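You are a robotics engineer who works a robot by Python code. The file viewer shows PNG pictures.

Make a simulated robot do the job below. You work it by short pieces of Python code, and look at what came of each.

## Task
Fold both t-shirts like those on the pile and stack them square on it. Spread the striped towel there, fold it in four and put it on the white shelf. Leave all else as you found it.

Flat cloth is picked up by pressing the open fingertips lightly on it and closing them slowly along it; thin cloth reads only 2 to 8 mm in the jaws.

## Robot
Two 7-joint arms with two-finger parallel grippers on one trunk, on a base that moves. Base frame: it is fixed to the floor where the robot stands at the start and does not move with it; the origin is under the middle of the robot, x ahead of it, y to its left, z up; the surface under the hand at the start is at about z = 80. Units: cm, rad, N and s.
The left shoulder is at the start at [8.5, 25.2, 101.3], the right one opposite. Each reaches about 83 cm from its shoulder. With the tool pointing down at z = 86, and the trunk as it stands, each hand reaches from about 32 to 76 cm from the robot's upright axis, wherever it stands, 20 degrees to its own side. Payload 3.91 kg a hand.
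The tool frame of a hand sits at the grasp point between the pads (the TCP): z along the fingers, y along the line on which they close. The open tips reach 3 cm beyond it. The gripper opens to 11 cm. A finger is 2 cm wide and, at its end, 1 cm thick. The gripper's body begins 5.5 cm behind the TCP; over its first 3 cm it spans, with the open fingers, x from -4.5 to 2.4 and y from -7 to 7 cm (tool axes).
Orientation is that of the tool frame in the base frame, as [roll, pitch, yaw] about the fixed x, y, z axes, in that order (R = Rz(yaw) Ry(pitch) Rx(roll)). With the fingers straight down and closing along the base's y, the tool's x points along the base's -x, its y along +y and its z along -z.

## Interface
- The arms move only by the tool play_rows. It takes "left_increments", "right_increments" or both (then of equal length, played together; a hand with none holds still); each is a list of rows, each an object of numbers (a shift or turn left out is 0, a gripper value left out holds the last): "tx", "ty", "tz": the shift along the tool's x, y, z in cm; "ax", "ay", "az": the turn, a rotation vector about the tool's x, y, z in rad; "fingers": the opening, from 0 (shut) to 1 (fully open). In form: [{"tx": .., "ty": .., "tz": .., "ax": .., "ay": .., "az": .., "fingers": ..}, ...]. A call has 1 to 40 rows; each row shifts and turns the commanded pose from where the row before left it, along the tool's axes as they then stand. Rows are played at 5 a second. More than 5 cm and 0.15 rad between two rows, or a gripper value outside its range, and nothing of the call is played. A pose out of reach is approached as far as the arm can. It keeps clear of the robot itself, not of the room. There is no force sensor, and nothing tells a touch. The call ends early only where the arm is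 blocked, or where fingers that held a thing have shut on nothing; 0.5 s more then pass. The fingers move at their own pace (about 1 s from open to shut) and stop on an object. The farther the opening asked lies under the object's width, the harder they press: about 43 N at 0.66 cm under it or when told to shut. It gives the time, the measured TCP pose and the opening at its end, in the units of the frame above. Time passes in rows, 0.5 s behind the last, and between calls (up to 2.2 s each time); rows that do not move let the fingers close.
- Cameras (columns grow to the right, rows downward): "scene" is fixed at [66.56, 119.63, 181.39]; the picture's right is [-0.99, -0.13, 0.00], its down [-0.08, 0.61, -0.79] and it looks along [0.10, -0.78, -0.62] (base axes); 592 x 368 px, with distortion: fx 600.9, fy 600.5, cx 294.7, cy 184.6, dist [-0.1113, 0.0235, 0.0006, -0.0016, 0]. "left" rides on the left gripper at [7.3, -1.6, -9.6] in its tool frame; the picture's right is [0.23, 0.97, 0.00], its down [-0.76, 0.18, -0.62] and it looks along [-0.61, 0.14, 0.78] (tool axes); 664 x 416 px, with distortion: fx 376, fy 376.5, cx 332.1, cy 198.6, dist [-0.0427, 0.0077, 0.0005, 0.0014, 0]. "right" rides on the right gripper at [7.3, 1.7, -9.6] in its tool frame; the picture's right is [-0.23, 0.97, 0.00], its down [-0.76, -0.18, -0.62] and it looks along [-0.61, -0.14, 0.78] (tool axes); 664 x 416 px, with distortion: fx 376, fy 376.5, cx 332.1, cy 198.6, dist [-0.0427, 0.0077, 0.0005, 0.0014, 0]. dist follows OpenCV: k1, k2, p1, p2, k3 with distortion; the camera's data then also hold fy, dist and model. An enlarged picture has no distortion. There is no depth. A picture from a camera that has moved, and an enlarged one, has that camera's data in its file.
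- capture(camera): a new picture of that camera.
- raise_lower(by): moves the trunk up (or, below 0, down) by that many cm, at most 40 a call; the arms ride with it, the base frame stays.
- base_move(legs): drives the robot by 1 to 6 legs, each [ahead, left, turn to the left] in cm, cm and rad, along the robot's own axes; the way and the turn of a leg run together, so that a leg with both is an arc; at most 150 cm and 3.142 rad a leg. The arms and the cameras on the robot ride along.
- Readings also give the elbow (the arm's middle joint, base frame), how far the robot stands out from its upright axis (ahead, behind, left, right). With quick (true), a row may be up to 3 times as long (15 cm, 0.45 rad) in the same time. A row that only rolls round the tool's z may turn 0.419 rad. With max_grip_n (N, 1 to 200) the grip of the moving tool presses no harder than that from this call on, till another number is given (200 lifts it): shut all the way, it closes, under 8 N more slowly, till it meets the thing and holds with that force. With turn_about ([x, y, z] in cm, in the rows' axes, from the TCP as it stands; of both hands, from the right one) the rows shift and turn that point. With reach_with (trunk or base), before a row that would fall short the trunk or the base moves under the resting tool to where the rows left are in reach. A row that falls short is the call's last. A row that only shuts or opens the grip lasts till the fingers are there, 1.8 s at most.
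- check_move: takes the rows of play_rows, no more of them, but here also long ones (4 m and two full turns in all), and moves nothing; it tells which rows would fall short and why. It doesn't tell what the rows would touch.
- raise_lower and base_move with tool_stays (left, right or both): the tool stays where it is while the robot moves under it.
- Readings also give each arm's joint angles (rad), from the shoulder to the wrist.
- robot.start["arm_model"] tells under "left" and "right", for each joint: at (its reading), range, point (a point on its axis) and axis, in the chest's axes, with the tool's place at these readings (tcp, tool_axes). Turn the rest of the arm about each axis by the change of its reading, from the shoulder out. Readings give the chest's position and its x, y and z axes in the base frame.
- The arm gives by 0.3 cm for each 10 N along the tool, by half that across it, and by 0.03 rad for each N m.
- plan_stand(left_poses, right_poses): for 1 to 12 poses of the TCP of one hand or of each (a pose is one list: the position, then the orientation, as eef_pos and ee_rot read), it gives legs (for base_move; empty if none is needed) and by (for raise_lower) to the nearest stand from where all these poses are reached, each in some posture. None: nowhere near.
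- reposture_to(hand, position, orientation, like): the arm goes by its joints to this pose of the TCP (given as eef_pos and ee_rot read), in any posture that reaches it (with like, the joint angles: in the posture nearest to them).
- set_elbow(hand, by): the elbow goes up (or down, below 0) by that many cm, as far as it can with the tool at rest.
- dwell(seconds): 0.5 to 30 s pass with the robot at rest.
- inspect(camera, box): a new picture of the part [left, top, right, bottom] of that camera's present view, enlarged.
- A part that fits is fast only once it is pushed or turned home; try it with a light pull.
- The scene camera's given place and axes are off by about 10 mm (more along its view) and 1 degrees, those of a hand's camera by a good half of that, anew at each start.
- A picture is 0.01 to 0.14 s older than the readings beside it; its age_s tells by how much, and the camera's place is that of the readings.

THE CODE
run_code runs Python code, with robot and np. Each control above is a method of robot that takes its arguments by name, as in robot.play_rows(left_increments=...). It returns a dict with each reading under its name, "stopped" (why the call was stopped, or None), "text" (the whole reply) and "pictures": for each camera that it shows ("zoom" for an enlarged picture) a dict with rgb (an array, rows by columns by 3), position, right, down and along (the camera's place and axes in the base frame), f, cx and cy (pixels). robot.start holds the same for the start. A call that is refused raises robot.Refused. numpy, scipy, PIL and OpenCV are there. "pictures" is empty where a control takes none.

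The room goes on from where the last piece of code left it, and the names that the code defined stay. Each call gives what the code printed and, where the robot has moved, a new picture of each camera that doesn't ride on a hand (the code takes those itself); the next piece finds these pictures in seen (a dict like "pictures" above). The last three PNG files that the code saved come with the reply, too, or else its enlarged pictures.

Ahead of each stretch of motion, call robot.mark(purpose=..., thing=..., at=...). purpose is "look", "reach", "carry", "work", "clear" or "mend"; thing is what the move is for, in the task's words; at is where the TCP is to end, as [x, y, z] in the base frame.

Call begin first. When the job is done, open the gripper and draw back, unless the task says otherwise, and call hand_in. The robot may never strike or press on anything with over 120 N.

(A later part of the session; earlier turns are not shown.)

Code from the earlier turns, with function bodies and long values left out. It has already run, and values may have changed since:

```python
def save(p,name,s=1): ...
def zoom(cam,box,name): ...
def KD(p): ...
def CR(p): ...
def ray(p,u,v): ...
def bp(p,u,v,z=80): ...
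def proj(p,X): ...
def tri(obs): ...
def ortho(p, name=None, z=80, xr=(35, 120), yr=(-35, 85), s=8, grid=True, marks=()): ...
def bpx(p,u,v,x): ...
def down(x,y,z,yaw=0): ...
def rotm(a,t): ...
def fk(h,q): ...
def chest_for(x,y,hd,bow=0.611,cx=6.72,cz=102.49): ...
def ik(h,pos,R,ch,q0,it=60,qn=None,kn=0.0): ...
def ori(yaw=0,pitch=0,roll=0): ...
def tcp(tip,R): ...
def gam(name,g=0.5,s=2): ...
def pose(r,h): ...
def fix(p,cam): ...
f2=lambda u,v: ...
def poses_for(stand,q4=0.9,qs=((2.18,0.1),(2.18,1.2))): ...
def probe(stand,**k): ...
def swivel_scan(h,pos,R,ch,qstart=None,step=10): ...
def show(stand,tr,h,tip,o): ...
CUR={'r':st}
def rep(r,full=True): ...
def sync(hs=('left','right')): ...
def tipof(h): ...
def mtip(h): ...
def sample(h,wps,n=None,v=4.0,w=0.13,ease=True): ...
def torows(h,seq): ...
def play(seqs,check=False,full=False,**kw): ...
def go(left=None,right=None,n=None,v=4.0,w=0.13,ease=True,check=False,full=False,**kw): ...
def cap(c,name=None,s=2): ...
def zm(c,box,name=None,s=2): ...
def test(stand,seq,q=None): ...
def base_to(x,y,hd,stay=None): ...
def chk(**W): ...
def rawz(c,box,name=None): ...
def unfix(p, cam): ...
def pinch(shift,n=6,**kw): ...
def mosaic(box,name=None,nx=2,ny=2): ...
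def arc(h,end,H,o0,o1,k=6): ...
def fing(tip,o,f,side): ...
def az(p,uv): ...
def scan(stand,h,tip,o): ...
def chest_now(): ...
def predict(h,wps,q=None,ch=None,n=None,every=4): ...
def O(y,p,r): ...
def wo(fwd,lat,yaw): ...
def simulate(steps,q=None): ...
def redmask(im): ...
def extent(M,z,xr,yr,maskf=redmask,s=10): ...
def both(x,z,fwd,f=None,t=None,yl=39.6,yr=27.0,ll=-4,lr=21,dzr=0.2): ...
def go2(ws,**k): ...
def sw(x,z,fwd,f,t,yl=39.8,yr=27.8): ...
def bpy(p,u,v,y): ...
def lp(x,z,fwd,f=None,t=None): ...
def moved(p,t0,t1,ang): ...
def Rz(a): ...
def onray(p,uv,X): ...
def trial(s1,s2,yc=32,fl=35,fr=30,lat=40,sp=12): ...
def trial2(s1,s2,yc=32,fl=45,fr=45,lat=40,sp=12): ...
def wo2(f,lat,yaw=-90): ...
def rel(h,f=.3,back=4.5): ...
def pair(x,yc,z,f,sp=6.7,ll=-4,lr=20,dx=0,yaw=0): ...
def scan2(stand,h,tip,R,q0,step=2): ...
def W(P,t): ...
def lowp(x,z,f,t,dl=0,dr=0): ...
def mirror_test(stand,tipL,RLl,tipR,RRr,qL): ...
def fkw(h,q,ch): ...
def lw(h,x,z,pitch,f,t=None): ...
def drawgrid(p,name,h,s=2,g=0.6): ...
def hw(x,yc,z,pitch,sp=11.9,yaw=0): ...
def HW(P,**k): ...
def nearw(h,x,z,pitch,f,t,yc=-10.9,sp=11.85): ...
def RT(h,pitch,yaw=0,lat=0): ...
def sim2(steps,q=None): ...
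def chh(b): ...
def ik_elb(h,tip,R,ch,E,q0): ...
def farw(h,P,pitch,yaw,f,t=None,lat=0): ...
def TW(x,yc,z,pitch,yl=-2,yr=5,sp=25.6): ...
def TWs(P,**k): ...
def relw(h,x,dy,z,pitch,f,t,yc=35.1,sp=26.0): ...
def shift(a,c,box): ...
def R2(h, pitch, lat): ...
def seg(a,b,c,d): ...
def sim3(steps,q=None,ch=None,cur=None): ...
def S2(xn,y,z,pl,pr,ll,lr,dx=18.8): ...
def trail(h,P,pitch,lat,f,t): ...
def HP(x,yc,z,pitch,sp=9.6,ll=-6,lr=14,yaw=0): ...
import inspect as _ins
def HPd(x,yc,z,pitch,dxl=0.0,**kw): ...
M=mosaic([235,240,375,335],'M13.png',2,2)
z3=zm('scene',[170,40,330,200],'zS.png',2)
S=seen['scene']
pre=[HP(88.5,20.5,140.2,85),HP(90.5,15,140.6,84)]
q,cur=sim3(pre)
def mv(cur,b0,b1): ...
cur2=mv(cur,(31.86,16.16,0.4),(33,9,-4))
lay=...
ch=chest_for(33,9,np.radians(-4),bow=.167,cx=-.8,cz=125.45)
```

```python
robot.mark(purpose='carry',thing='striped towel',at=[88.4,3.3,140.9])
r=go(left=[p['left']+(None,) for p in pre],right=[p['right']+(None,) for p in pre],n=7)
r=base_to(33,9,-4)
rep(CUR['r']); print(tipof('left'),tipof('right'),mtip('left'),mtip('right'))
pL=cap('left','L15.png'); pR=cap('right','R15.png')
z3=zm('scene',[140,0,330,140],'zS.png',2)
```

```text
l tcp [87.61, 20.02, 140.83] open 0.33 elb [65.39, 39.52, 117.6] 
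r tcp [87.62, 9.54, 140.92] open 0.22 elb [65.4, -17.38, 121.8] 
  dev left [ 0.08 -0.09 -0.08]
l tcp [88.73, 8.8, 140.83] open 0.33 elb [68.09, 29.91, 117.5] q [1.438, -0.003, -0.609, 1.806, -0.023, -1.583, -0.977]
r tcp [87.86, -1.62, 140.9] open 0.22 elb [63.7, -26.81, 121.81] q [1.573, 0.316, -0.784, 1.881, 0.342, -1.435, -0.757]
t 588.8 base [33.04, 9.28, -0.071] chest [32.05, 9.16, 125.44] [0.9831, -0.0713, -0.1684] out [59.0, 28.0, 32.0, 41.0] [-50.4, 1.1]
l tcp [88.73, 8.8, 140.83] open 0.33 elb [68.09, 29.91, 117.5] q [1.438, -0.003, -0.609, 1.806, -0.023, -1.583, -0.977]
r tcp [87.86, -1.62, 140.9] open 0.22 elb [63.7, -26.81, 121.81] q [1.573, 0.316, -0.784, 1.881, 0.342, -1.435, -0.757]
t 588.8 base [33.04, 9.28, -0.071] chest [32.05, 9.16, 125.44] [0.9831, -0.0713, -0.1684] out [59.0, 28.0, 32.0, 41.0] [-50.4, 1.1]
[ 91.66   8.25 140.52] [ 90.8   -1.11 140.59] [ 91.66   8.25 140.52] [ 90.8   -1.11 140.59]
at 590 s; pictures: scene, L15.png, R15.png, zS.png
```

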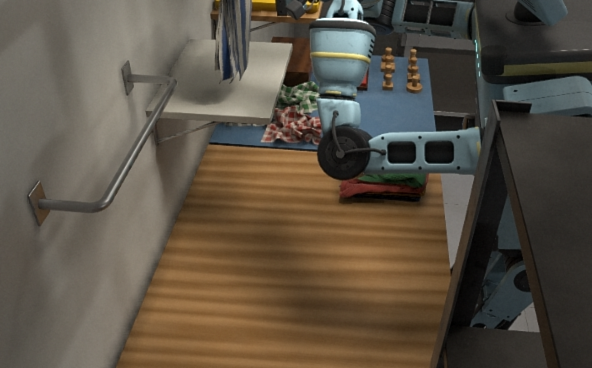

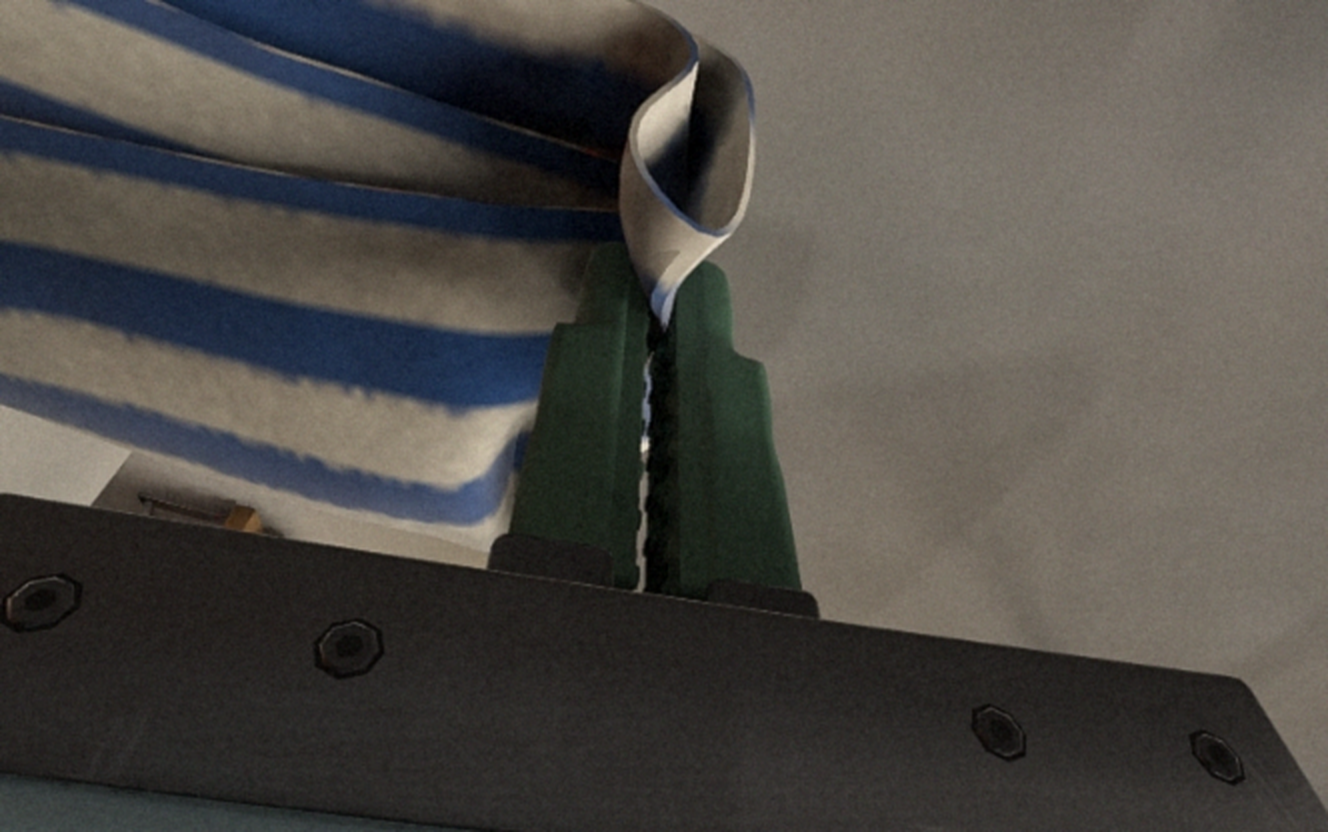

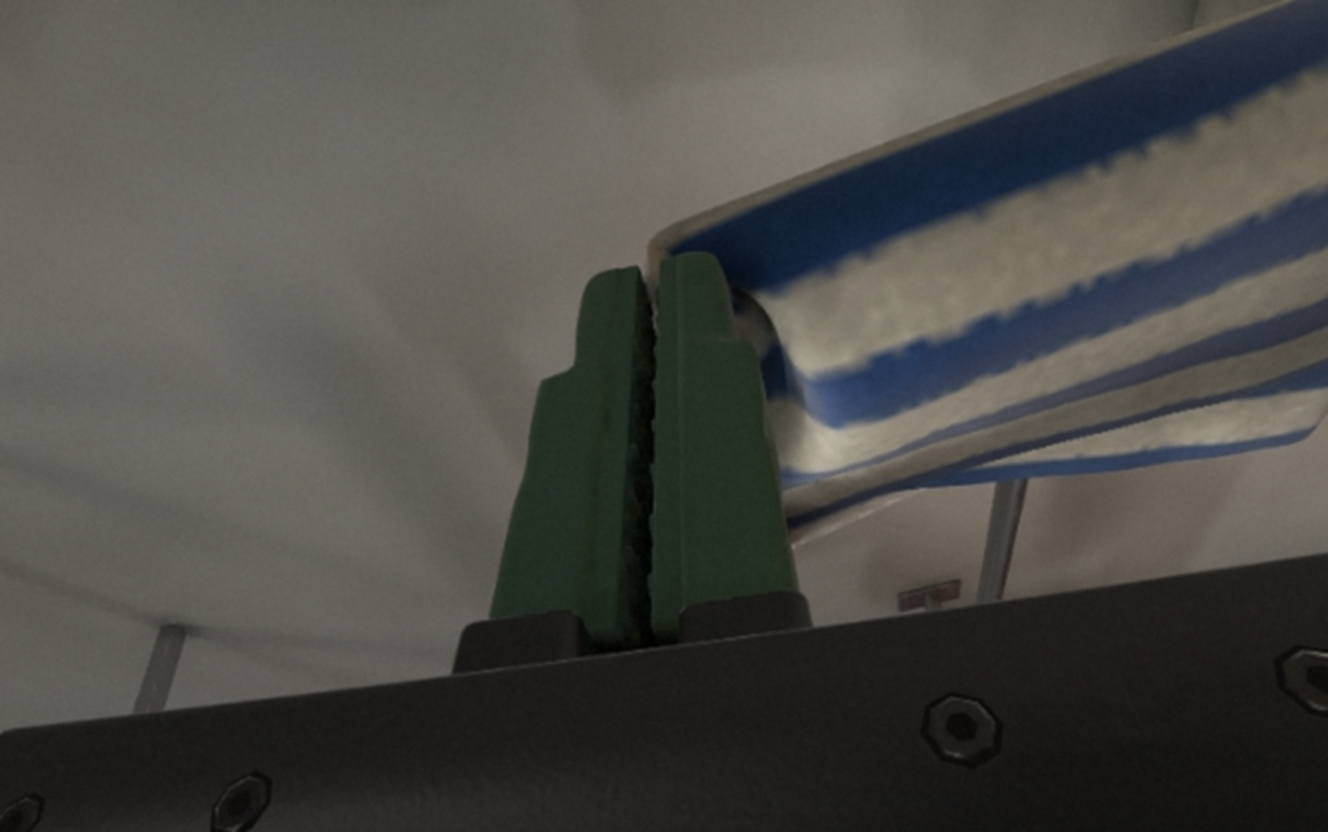

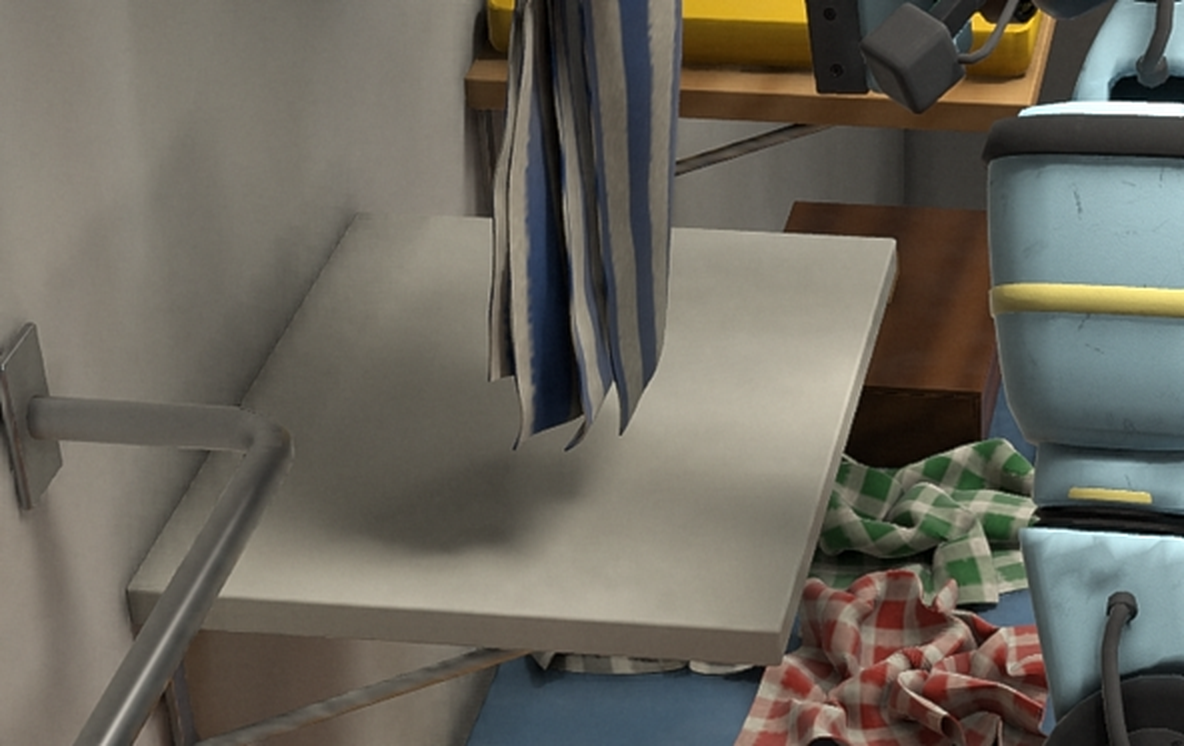

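```python
print(np.round(bp(pL,*f2(132,452),115.1),1), np.round(bp(z3,*f2(355,212),115.1),1))
print(np.round(tri([(pL,*f2(132,452)),(z3,*f2(355,212))]),1) if not isinstance(tri([(pL,*f2(132,452)),(z3,*f2(355,212))]),tuple) else tri([(pL,*f2(132,452)),(z3,*f2(355,212))]))
for nm,(u,v) in (('FL',(780,632)),('BL',(128,590)),('FR',(895,240))):
    print(nm,np.round(bp(z3,*f2(u,v),115.1),1))
for nm,(u,v),y in (('L3',(514,449),12.4),('L4',(490,380),12),('L2',(566,450),10),('L1',(622,434),10)):
    print(nm,[np.round(bpy(z3,*f2(u,v),yy),1).tolist() for yy in (y-1,y,y+1)])
```

```text
[101.4 -21.9 115.1] [111.4 -18.9 115.1]
(array([123.57, -61.75,  92.27]), [2.8313839165539414, 2.831383916553967])
FL [ 84.8  16.2 115.1]
BL [111.1  16.5 115.1]
FR [ 84.9 -19.2 115.1]
L3 [[96.2, 11.4, 119.7], [95.9, 12.4, 120.3], [95.7, 13.4, 120.9]]
L4 [[97.0, 11.0, 122.5], [96.8, 12.0, 123.1], [96.5, 13.0, 123.6]]
L2 [[94.7, 9.0, 118.5], [94.4, 10.0, 119.0], [94.2, 11.0, 119.6]]
L1 [[92.3, 9.0, 119.4], [92.1, 10.0, 119.9], [91.9, 11.0, 120.5]]
at 590 s; pictures: none, as the robot has not moved
```

```python
robot.mark(purpose='carry',thing='striped towel',at=[105,2.6,138.6])
p1=[HP(101,2.8,140.0,81),HP(107.9,2.6,138.0,78)]
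r=go(left=[p['left']+(None,) for p in p1],right=[p['right']+(None,) for p in p1],n=12)
rep(CUR['r']); print(mtip('left'),mtip('right'))
pL=cap('left','L16.png'); pR=cap('right','R16.png')
z3=zm('scene',[120,0,310,140],'zS.png',2)
```

```text
l tcp [104.99, 7.64, 138.52] open 0.33 elb [68.39, 26.5, 123.89] 
r tcp [105.11, -2.95, 138.6] open 0.22 elb [65.19, -21.3, 125.5] 
  dev left [ 0.01 -0.07 -0.1 ]
l tcp [104.99, 7.64, 138.52] open 0.33 elb [68.39, 26.5, 123.89] q [1.628, -0.108, -0.583, 1.019, -0.009, -1.136, -0.962]
r tcp [105.11, -2.95, 138.6] open 0.22 elb [65.19, -21.3, 125.5] q [1.689, 0.147, -0.787, 1.066, 0.564, -0.918, -1.098]
t 593.0 base [33.04, 9.27, -0.072] chest [32.08, 9.11, 125.45] [0.9831, -0.0713, -0.1686] out [76.0, 28.0, 31.0, 36.0] [-50.4, 1.1]
[107.91   7.32 137.91] [107.96  -2.22 137.99]
at 594 s; pictures: scene, L16.png, R16.png, zS.png
```

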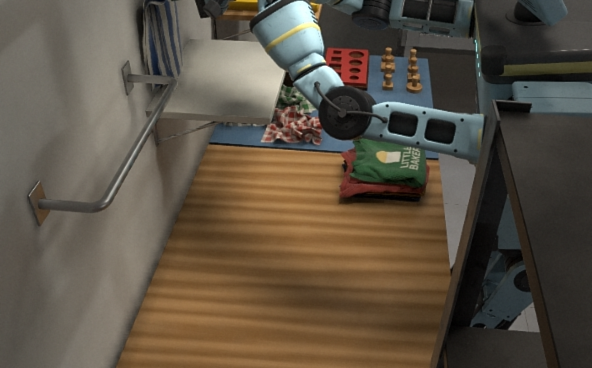

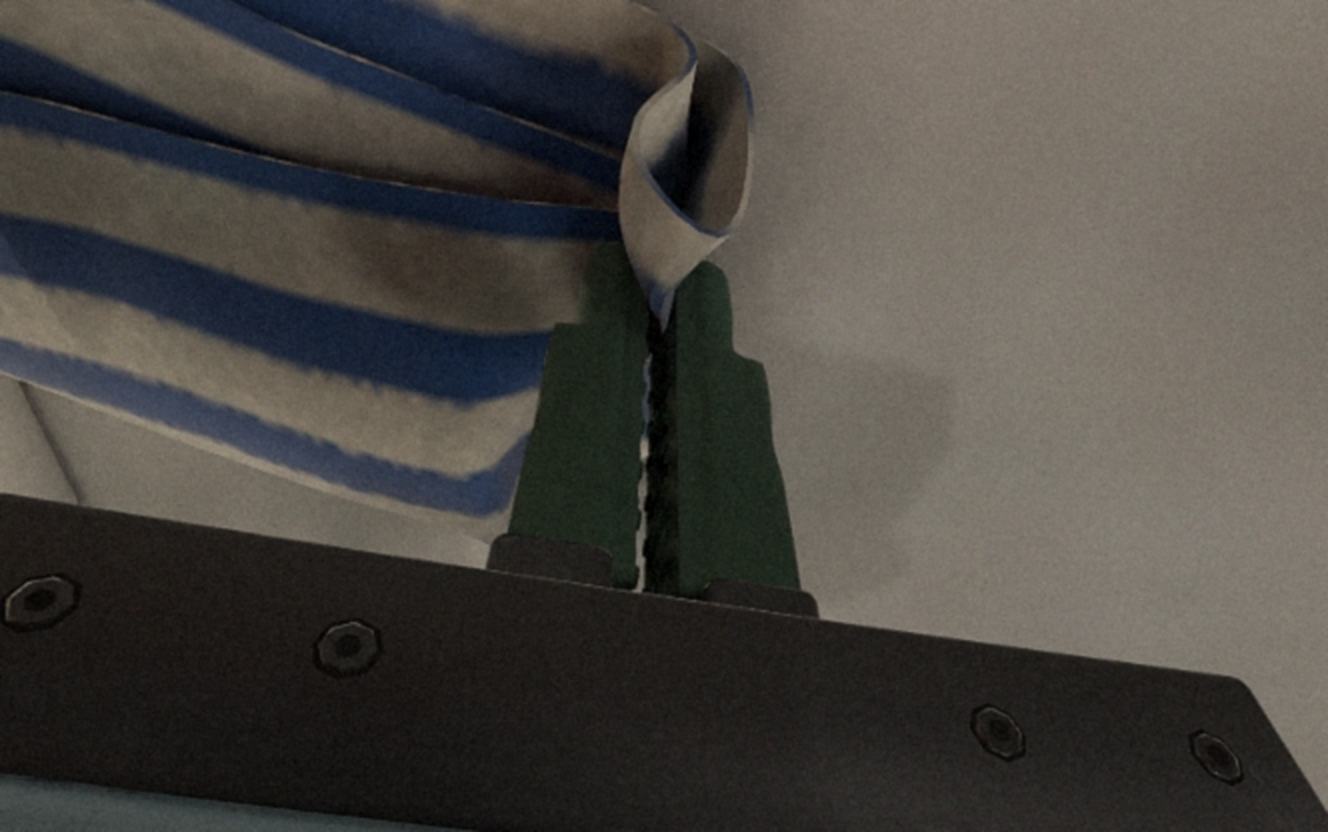

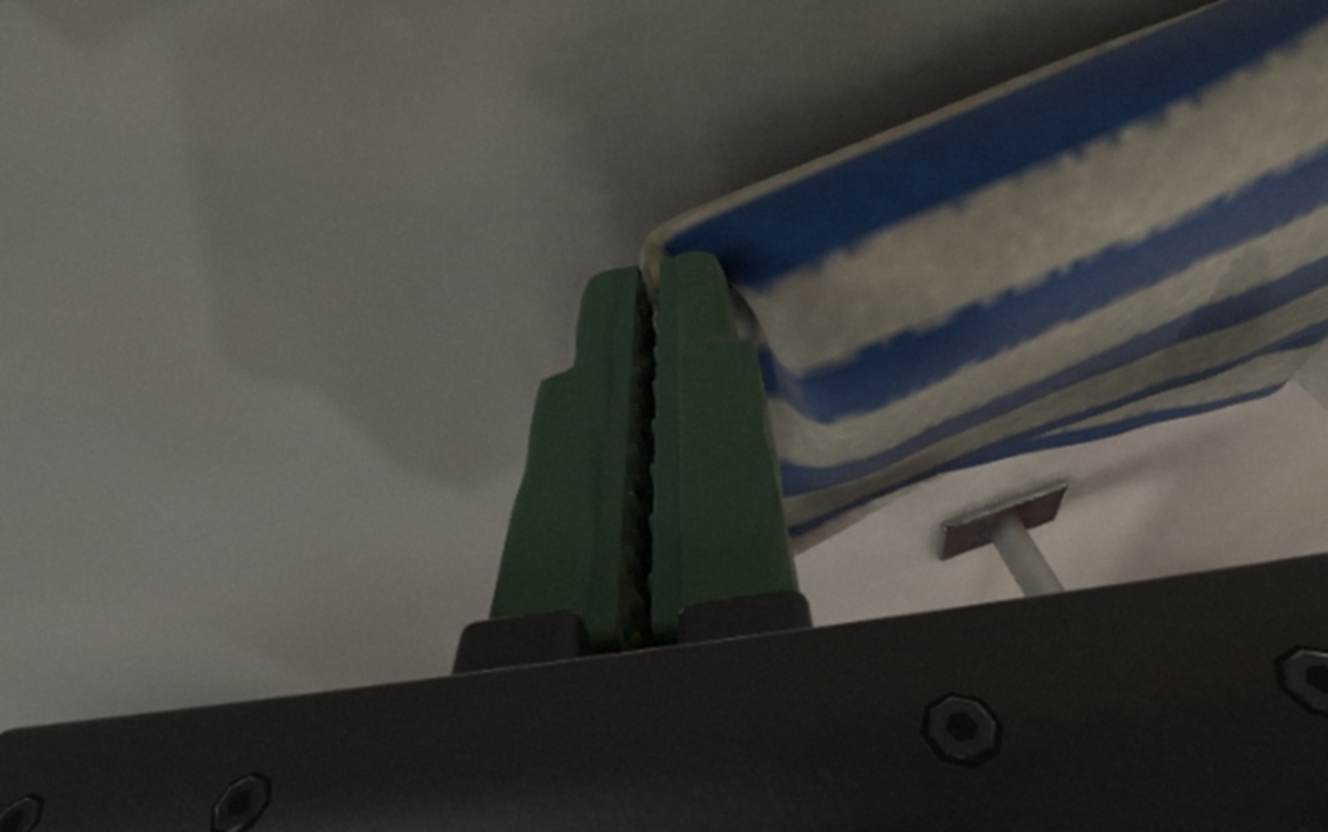

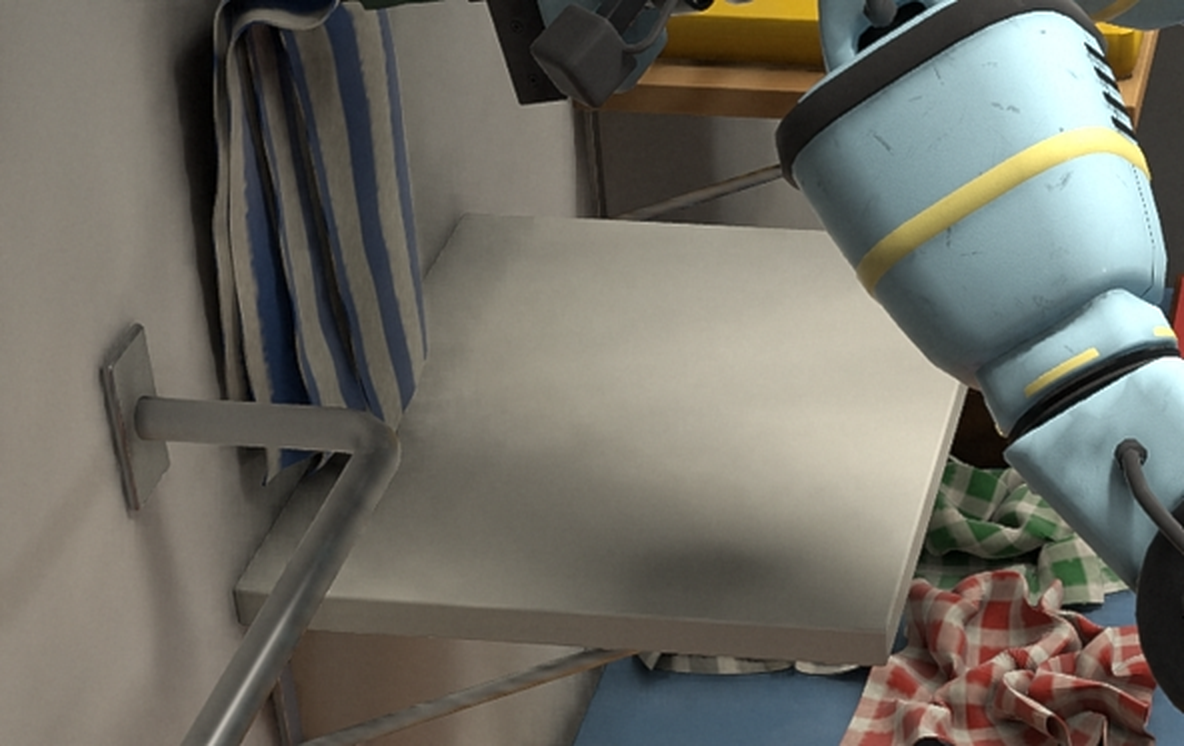

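```python
robot.mark(purpose='carry',thing='striped towel',at=[87.4,2.6,120])
p2=[HP(107.7,2.6,135.9,77),HP(104,2.6,133.2,72),HP(99,2.6,129,64),HP(94.2,2.6,124,56),HP(90.9,2.6,119.8,49),HP(89.7,2.6,117.9,46)]
r=go(left=[p['left']+(None,) for p in p2],right=[p['right']+(None,) for p in p2],n=22)
rep(CUR['r']); print(mtip('left'),mtip('right'))
pL=cap('left','L17.png'); pR=cap('right','R17.png')
M=mosaic([140,30,310,140],'M17.png',2,2)
```

```text
l tcp [87.51, 7.65, 119.92] open 0.33 elb [64.91, 27.7, 109.81] 
r tcp [87.6, -3.04, 119.97] open 0.2 elb [61.29, -28.8, 114.48] 
  dev right [-0.01 -0.11  0.05]
l tcp [87.51, 7.65, 119.92] open 0.33 elb [64.91, 27.7, 109.81] q [1.187, -0.077, -0.609, 1.735, 0.11, -1.923, -0.873]
r tcp [87.6, -3.04, 119.97] open 0.2 elb [61.29, -28.8, 114.48] q [1.333, 0.382, -0.794, 1.834, 0.74, -1.581, -0.737]
t 598.7 base [33.04, 9.27, -0.071] chest [32.07, 9.1, 125.45] [0.9831, -0.0713, -0.1685] out [59.0, 28.0, 31.0, 43.0] [-50.4, 1.1]
[ 89.65   7.34 117.84] [ 89.69  -2.31 117.95]
at 599 s; pictures: scene, L17.png, R17.png, M17.png
```

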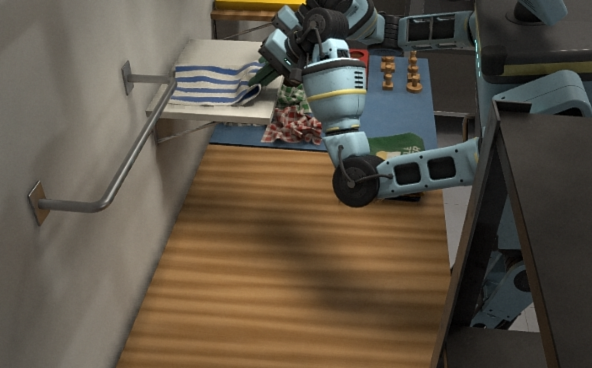

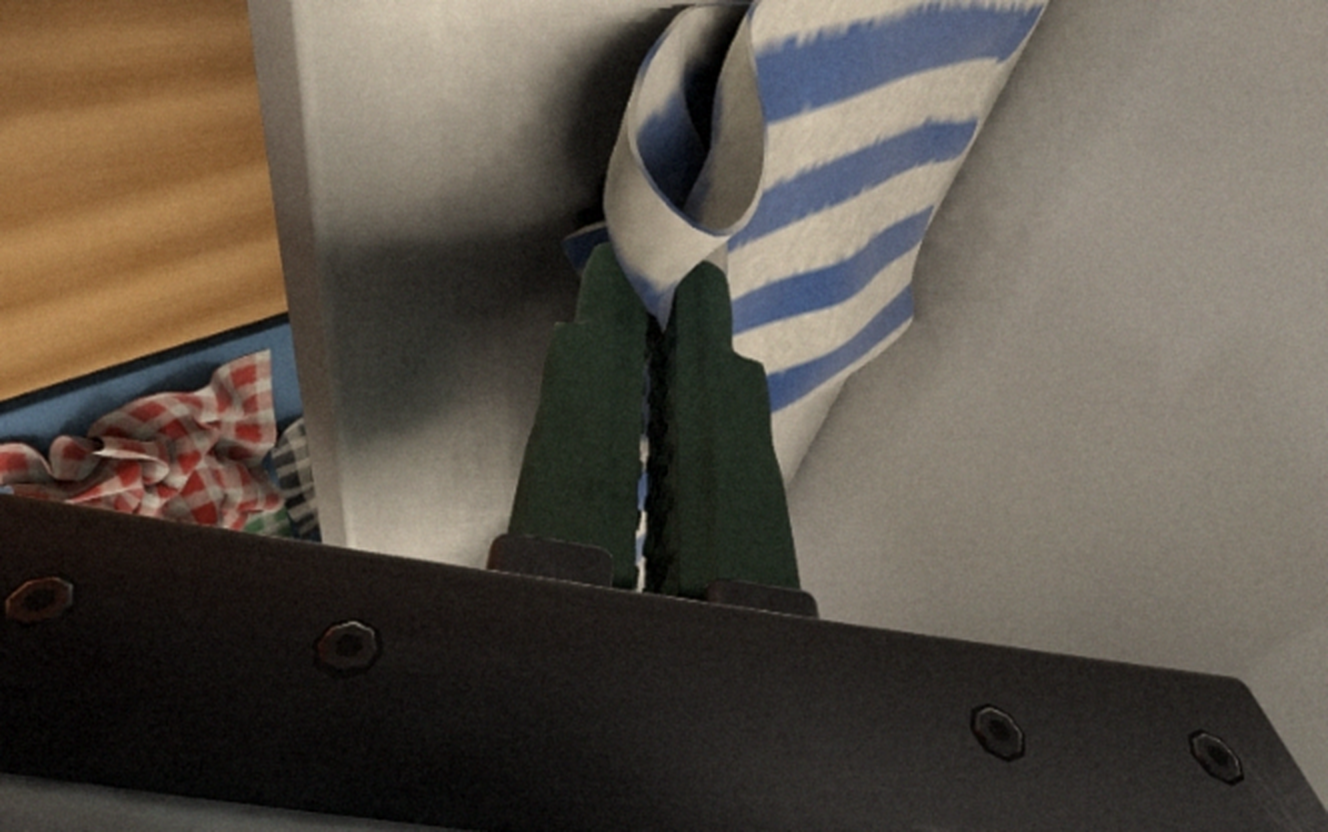

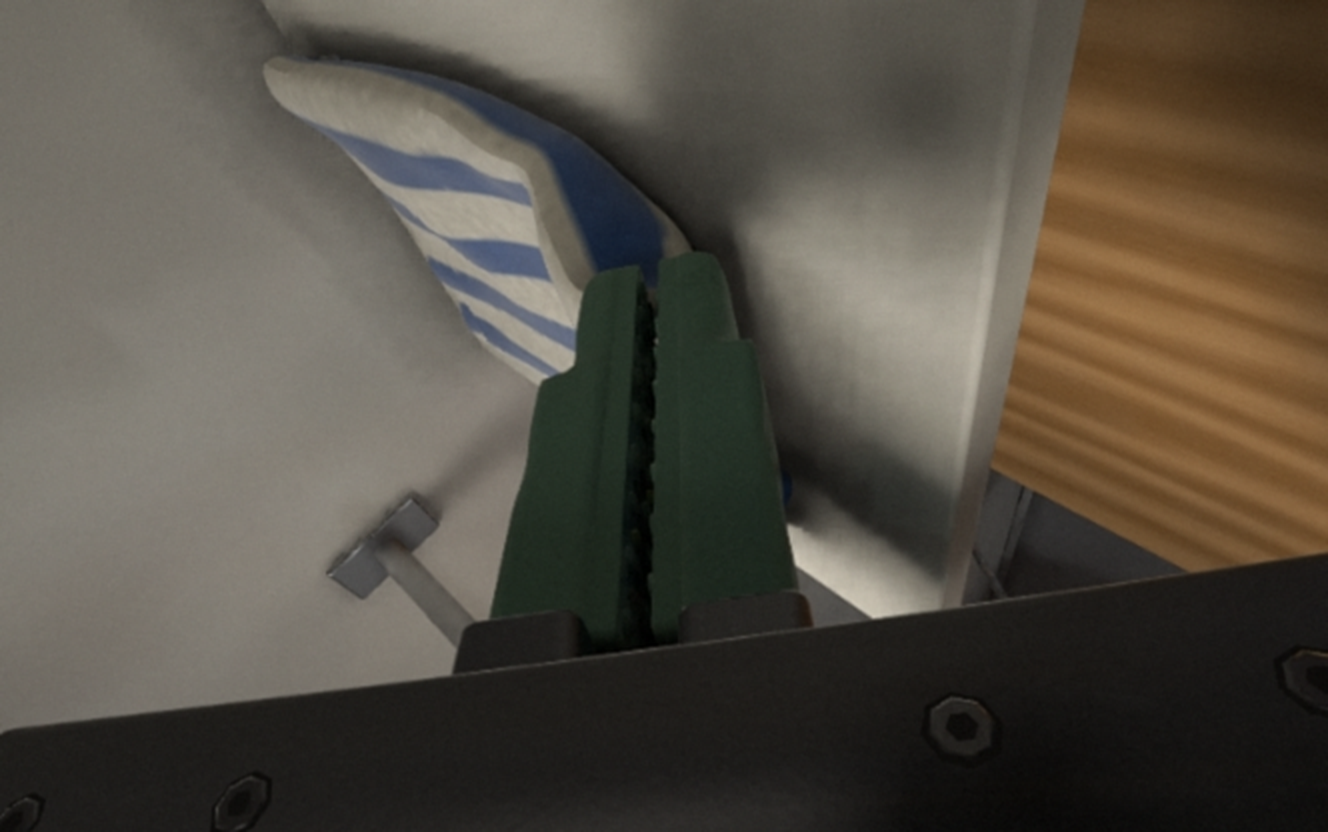

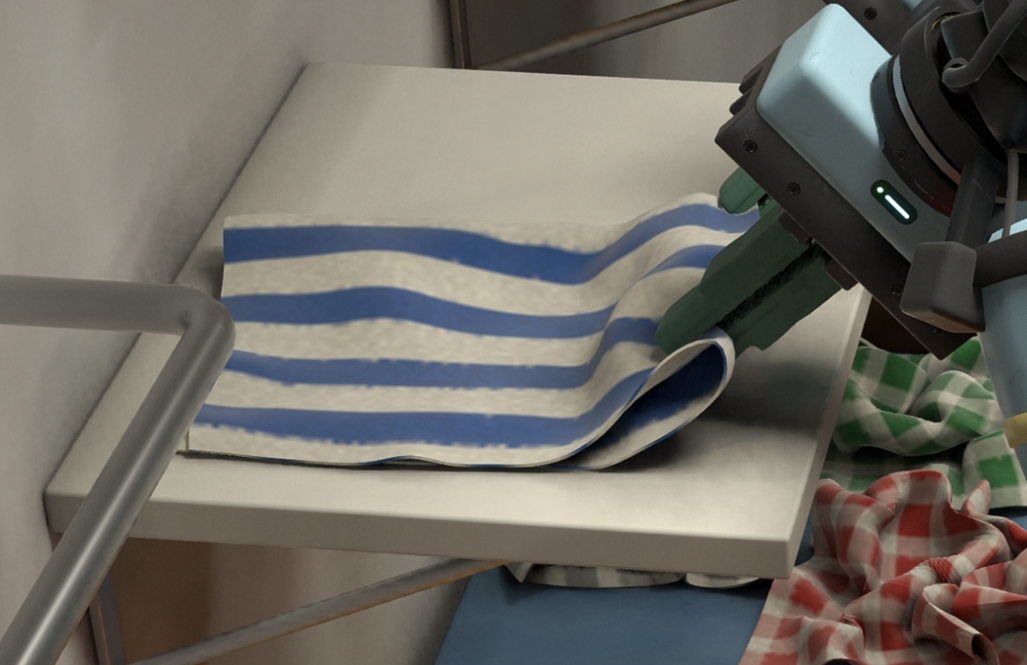

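```python
for z in (114.6,115.1,115.6):
    print(z,'L',np.round(bp(pL,*f2(303,10),z),1),np.round(bp(pL,*f2(345,540),z),1),'R',np.round(bp(pR,*f2(1018,10),z),1),np.round(bp(pR,*f2(946,600),z),1))
print('bottom tube',tri([(pL,*f2(567,243)),(pR,*f2(790,487))]), np.round(bp(pL,*f2(567,243),115.6),1))
print('far spine',tri([(M,224,232),(pL,*f2(912,290))]),tri([(M,227,217),(pL,*f2(913,319)),(pR,*f2(268,68))]))
for nm,(u,v),z in (('L3 corner',(178,453),115.3),('L4 corner',(187,450),115.6),('edge mid',(400,462),115.4),('edge',(600,468),115.3),('spine mid',(450,216),116),):
    print(nm,np.round(bp(M,u,v,z),1))
z2=zm('left',[240,60,400,180],'zL.png',2)
gam('zL.png',0.55,1)
z1=zm('right',[320,100,460,290],'zR.png',2)
gam('zR.png',0.55,1)
```

```text
114.6 L [ 84.9  11.6 114.6] [ 84.7  -1.  114.6] R [ 85.1  -6.8 114.6] [ 84.8  11.3 114.6]
115.1 L [ 84.7  11.9 115.1] [ 84.4  -0.1 115.1] R [ 84.9  -7.1 115.1] [ 84.6  10.  115.1]
115.6 L [ 84.5  12.1 115.6] [ 84.2   0.7 115.6] R [ 84.7  -7.4 115.6] [ 84.4   8.7 115.6]
bottom tube (array([ 89.33,   7.23, 115.79]), [0.00771378695947852, 0.0077137869594446256]) [ 89.5   7.1 115.6]
far spine (array([109.6 ,  -0.97, 116.47]), [0.13034702754584948, 0.13034702754585245]) (array([109.75,  -2.1 , 116.8 ]), [0.37805975950046355, 0.47463911992574204, 0.11366511165447561])
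L3 corner [107.2  13.7 115.3]
L4 corner [106.8  13.9 115.6]
edge mid [ 99.2  13.4 115.4]
edge [ 92.1  12.7 115.3]
spine mid [101.4  -4.  116. ]
at 599 s; pictures: zL.png, zR.png
```

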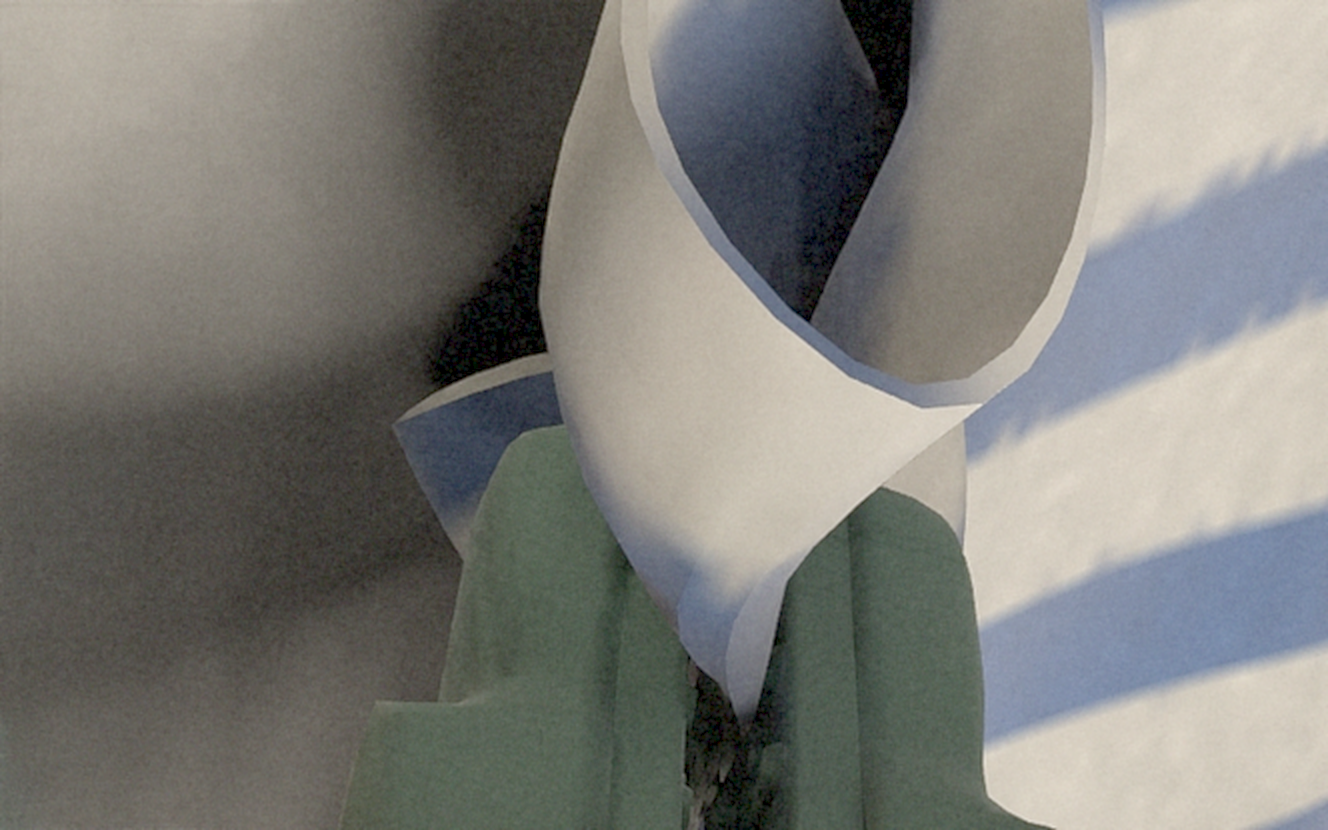

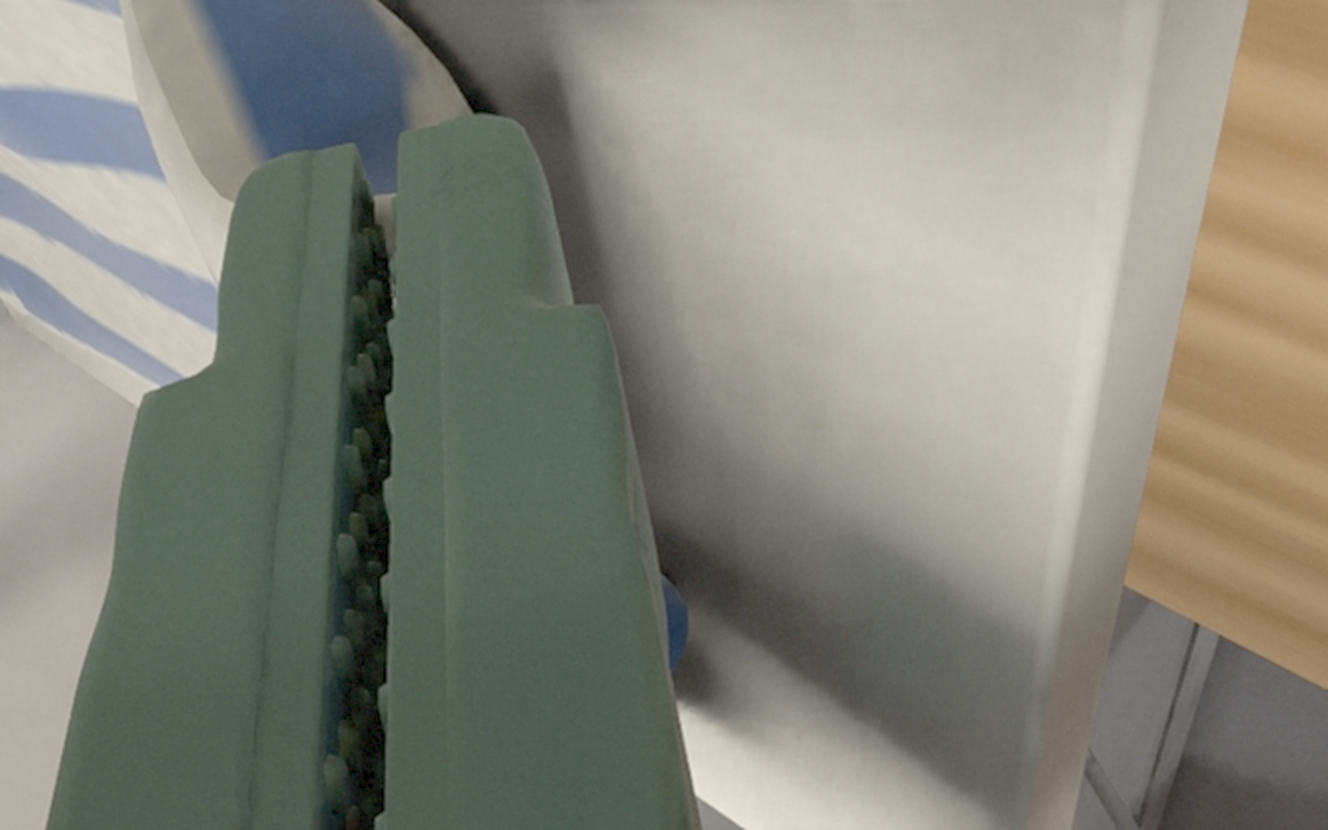

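```python
for h,lat in (('left',-6),('right',14)):
    w=farw(h,np.array([89.0,7.4,116.55]),44,0,0.25,lat=lat)
    print(h,np.round(w[0],2),np.abs(w[1]-HP(89,2.6,116.7,44)[h][1]).max(),w[2:], np.round(fing(w[0],w[1],0.25,1),2),np.round(fing(w[0],w[1],0.25,-1),2))
```

```text
left [ 89.99   7.4  117.51] 0.0 (0.25,) [ 89.     7.4  116.55] [ 90.98   7.4  118.46]
right [ 89.99   7.4  117.51] 0.0 (0.25,) [ 90.98   7.4  118.46] [ 89.     7.4  116.55]
at 599 s; pictures: none, as the robot has not moved
```

```python
robot.mark(purpose='carry',thing='striped towel',at=[86.5,2.6,118.9])
d=HPd(88.2,2.6,116.75,44,0.95)
r=go(left=[d['left']+(None,)],right=[d['right']+(None,)],n=4)
robot.mark(purpose='clear',thing='striped towel',at=[79.5,2.6,122])
A=np.array
wl=[farw('left',A([89.03,7.4,116.62]),44,0,0.24,t=4,lat=-6),farw('left',A([86.2,7.4,116.5]),39,0,0.28,t=8,lat=-6),farw('left',A([83.0,7.4,116.7]),36,0,0.28,t=11,lat=-6),farw('left',A([80.0,7.4,118.8]),38,0,0.28,t=14,lat=-6)]
wr=[farw('right',A([88.12,-2.2,116.67]),44,0,0.24,t=4,lat=14),farw('right',A([85.8,-2.2,116.55]),39,0,0.28,t=8,lat=14),farw('right',A([83.0,-2.2,116.7]),36,0,0.28,t=11,lat=14),farw('right',A([80.0,-2.2,118.8]),38,0,0.28,t=14,lat=14)]
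print(_ins.getdoc(go))
import dis
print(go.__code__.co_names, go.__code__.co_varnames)
pL=cap('left','L18.png'); pR=cap('right','R18.png')
M=mosaic([140,30,310,140],'M18.png',2,2)
```

```text
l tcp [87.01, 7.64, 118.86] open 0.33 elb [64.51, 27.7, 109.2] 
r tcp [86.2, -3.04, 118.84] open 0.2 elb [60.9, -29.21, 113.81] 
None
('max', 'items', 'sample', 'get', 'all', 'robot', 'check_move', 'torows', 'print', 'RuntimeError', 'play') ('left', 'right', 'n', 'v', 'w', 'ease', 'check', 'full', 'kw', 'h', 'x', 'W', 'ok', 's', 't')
at 600 s; pictures: scene, L18.png, R18.png, M18.png
```

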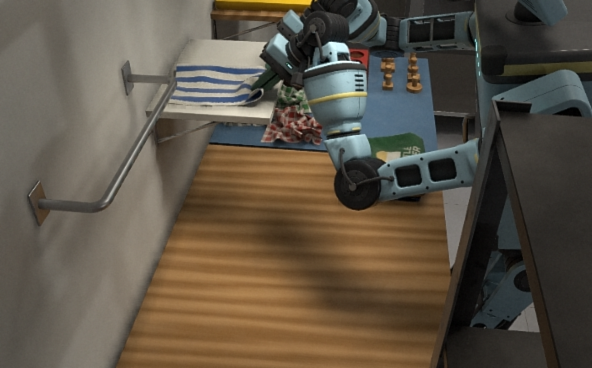

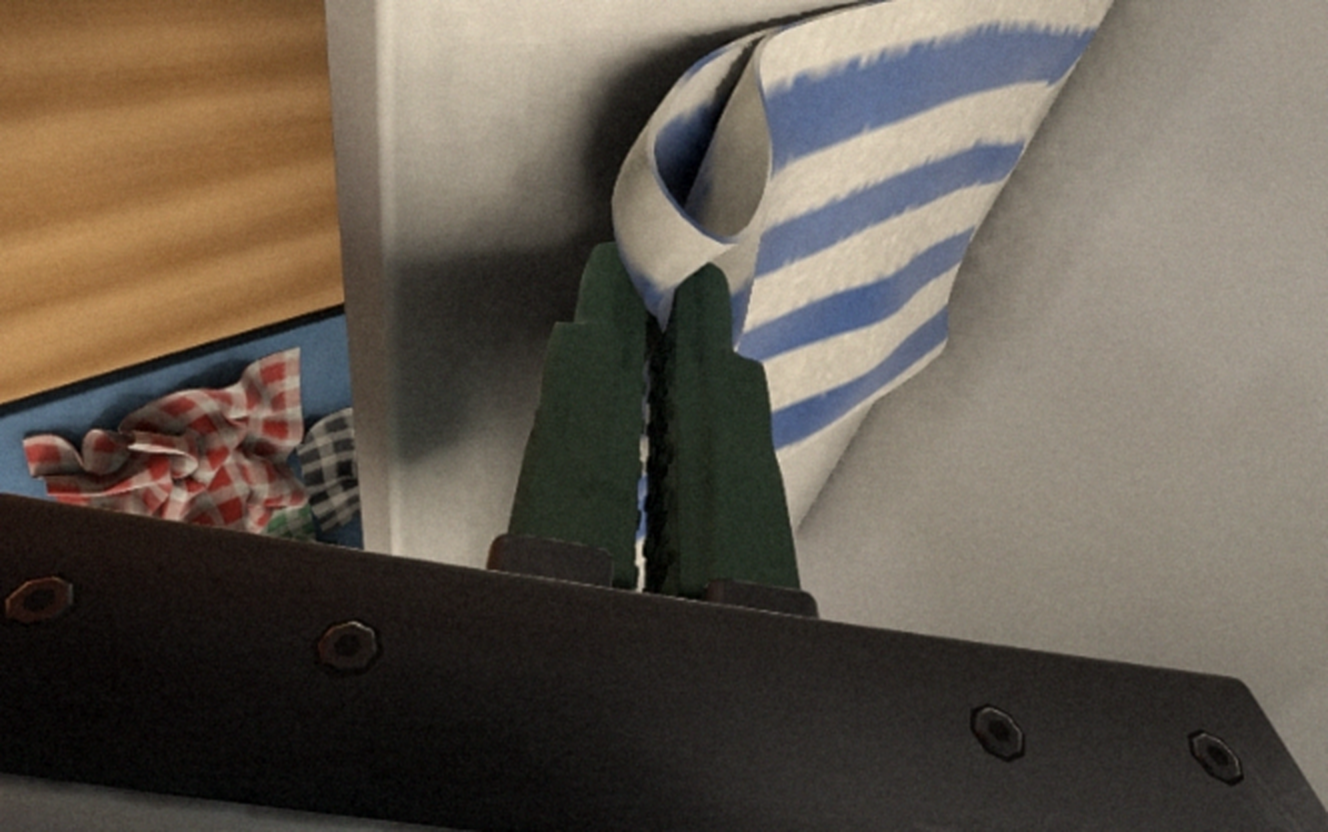

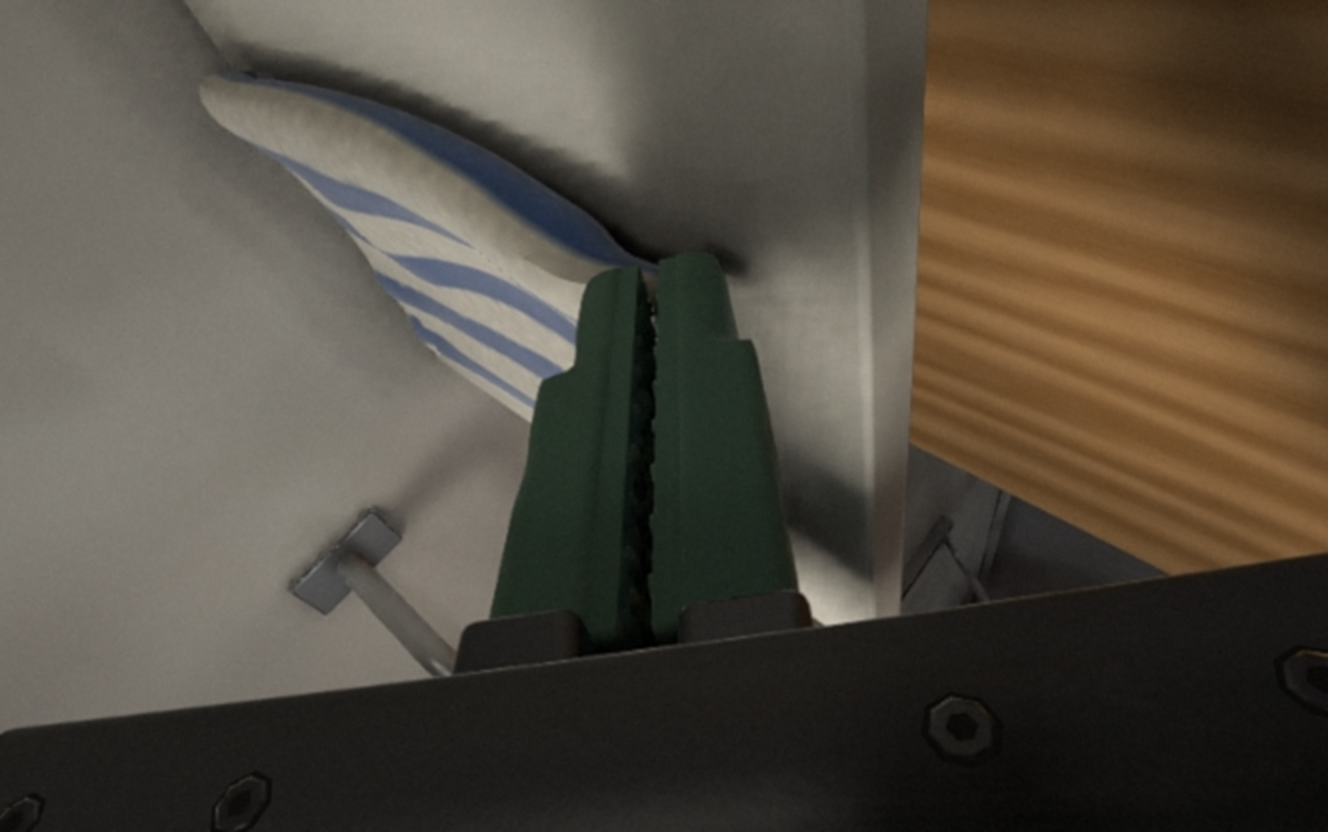

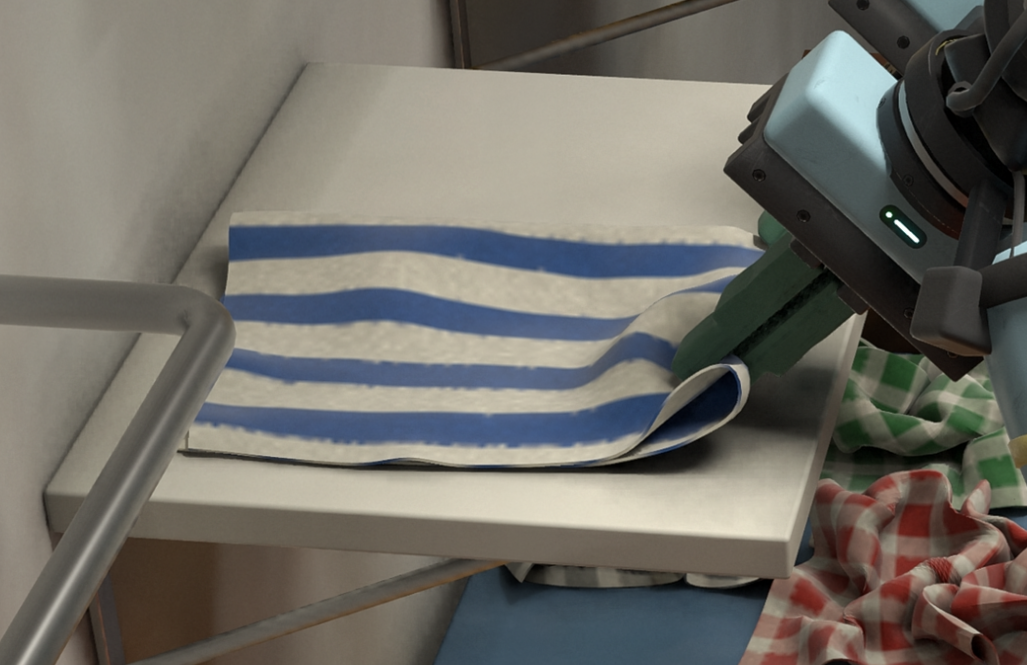

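```python
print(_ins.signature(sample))
try:
    W=sample('left',wl,n=14,ease=False)
except Exception as e:
    print('err',e)
    W=None
if W is not None:
    for w_ in W: print([np.round(x,2) for x in w_ if np.ndim(x)<2])
```

```text
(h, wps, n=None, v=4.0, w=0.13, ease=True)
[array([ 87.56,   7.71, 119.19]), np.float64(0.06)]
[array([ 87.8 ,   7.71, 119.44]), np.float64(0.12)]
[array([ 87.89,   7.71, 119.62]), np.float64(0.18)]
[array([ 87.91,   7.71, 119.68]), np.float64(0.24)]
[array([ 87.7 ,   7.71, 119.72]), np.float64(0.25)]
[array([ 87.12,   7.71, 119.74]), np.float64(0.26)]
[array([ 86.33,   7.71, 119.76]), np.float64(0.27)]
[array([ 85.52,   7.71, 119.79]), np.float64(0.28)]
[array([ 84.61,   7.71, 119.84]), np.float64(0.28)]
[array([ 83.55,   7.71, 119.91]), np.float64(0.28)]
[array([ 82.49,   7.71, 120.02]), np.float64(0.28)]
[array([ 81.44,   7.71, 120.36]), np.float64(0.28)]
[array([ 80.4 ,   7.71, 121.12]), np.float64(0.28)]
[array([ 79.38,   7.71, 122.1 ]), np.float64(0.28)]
at 600 s; pictures: none, as the robot has not moved
```

```python
robot.mark(purpose='clear',thing='striped towel',at=[79.4,2.6,122.1])
r=go(left=wl,right=wr,n=15,ease=False)
rep(CUR['r'])
pL=cap('left','L19.png'); pR=cap('right','R19.png')
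M=mosaic([140,30,310,140],'M19.png',2,2)
```

```text
l tcp [79.36, 7.67, 122.09] open 3.01 elb [68.92, 35.59, 120.2] 
r tcp [79.42, -3.01, 122.03] open 3.1 elb [61.09, -31.4, 118.1] 
l tcp [79.36, 7.67, 122.09] open 3.01 elb [68.92, 35.59, 120.2] q [1.543, 0.19, -0.981, 1.909, 0.805, -2.007, -0.257]
r tcp [79.42, -3.01, 122.03] open 3.1 elb [61.09, -31.4, 118.1] q [1.447, 0.469, -0.841, 2.044, 0.993, -1.759, -0.497]
t 603.4 base [33.04, 9.27, -0.071] chest [32.07, 9.1, 125.43] [0.9829, -0.0713, -0.1697] out [51.0, 28.0, 36.0, 46.0] [-50.4, 1.1]
at 603 s; pictures: scene, L19.png, R19.png, M19.png
```

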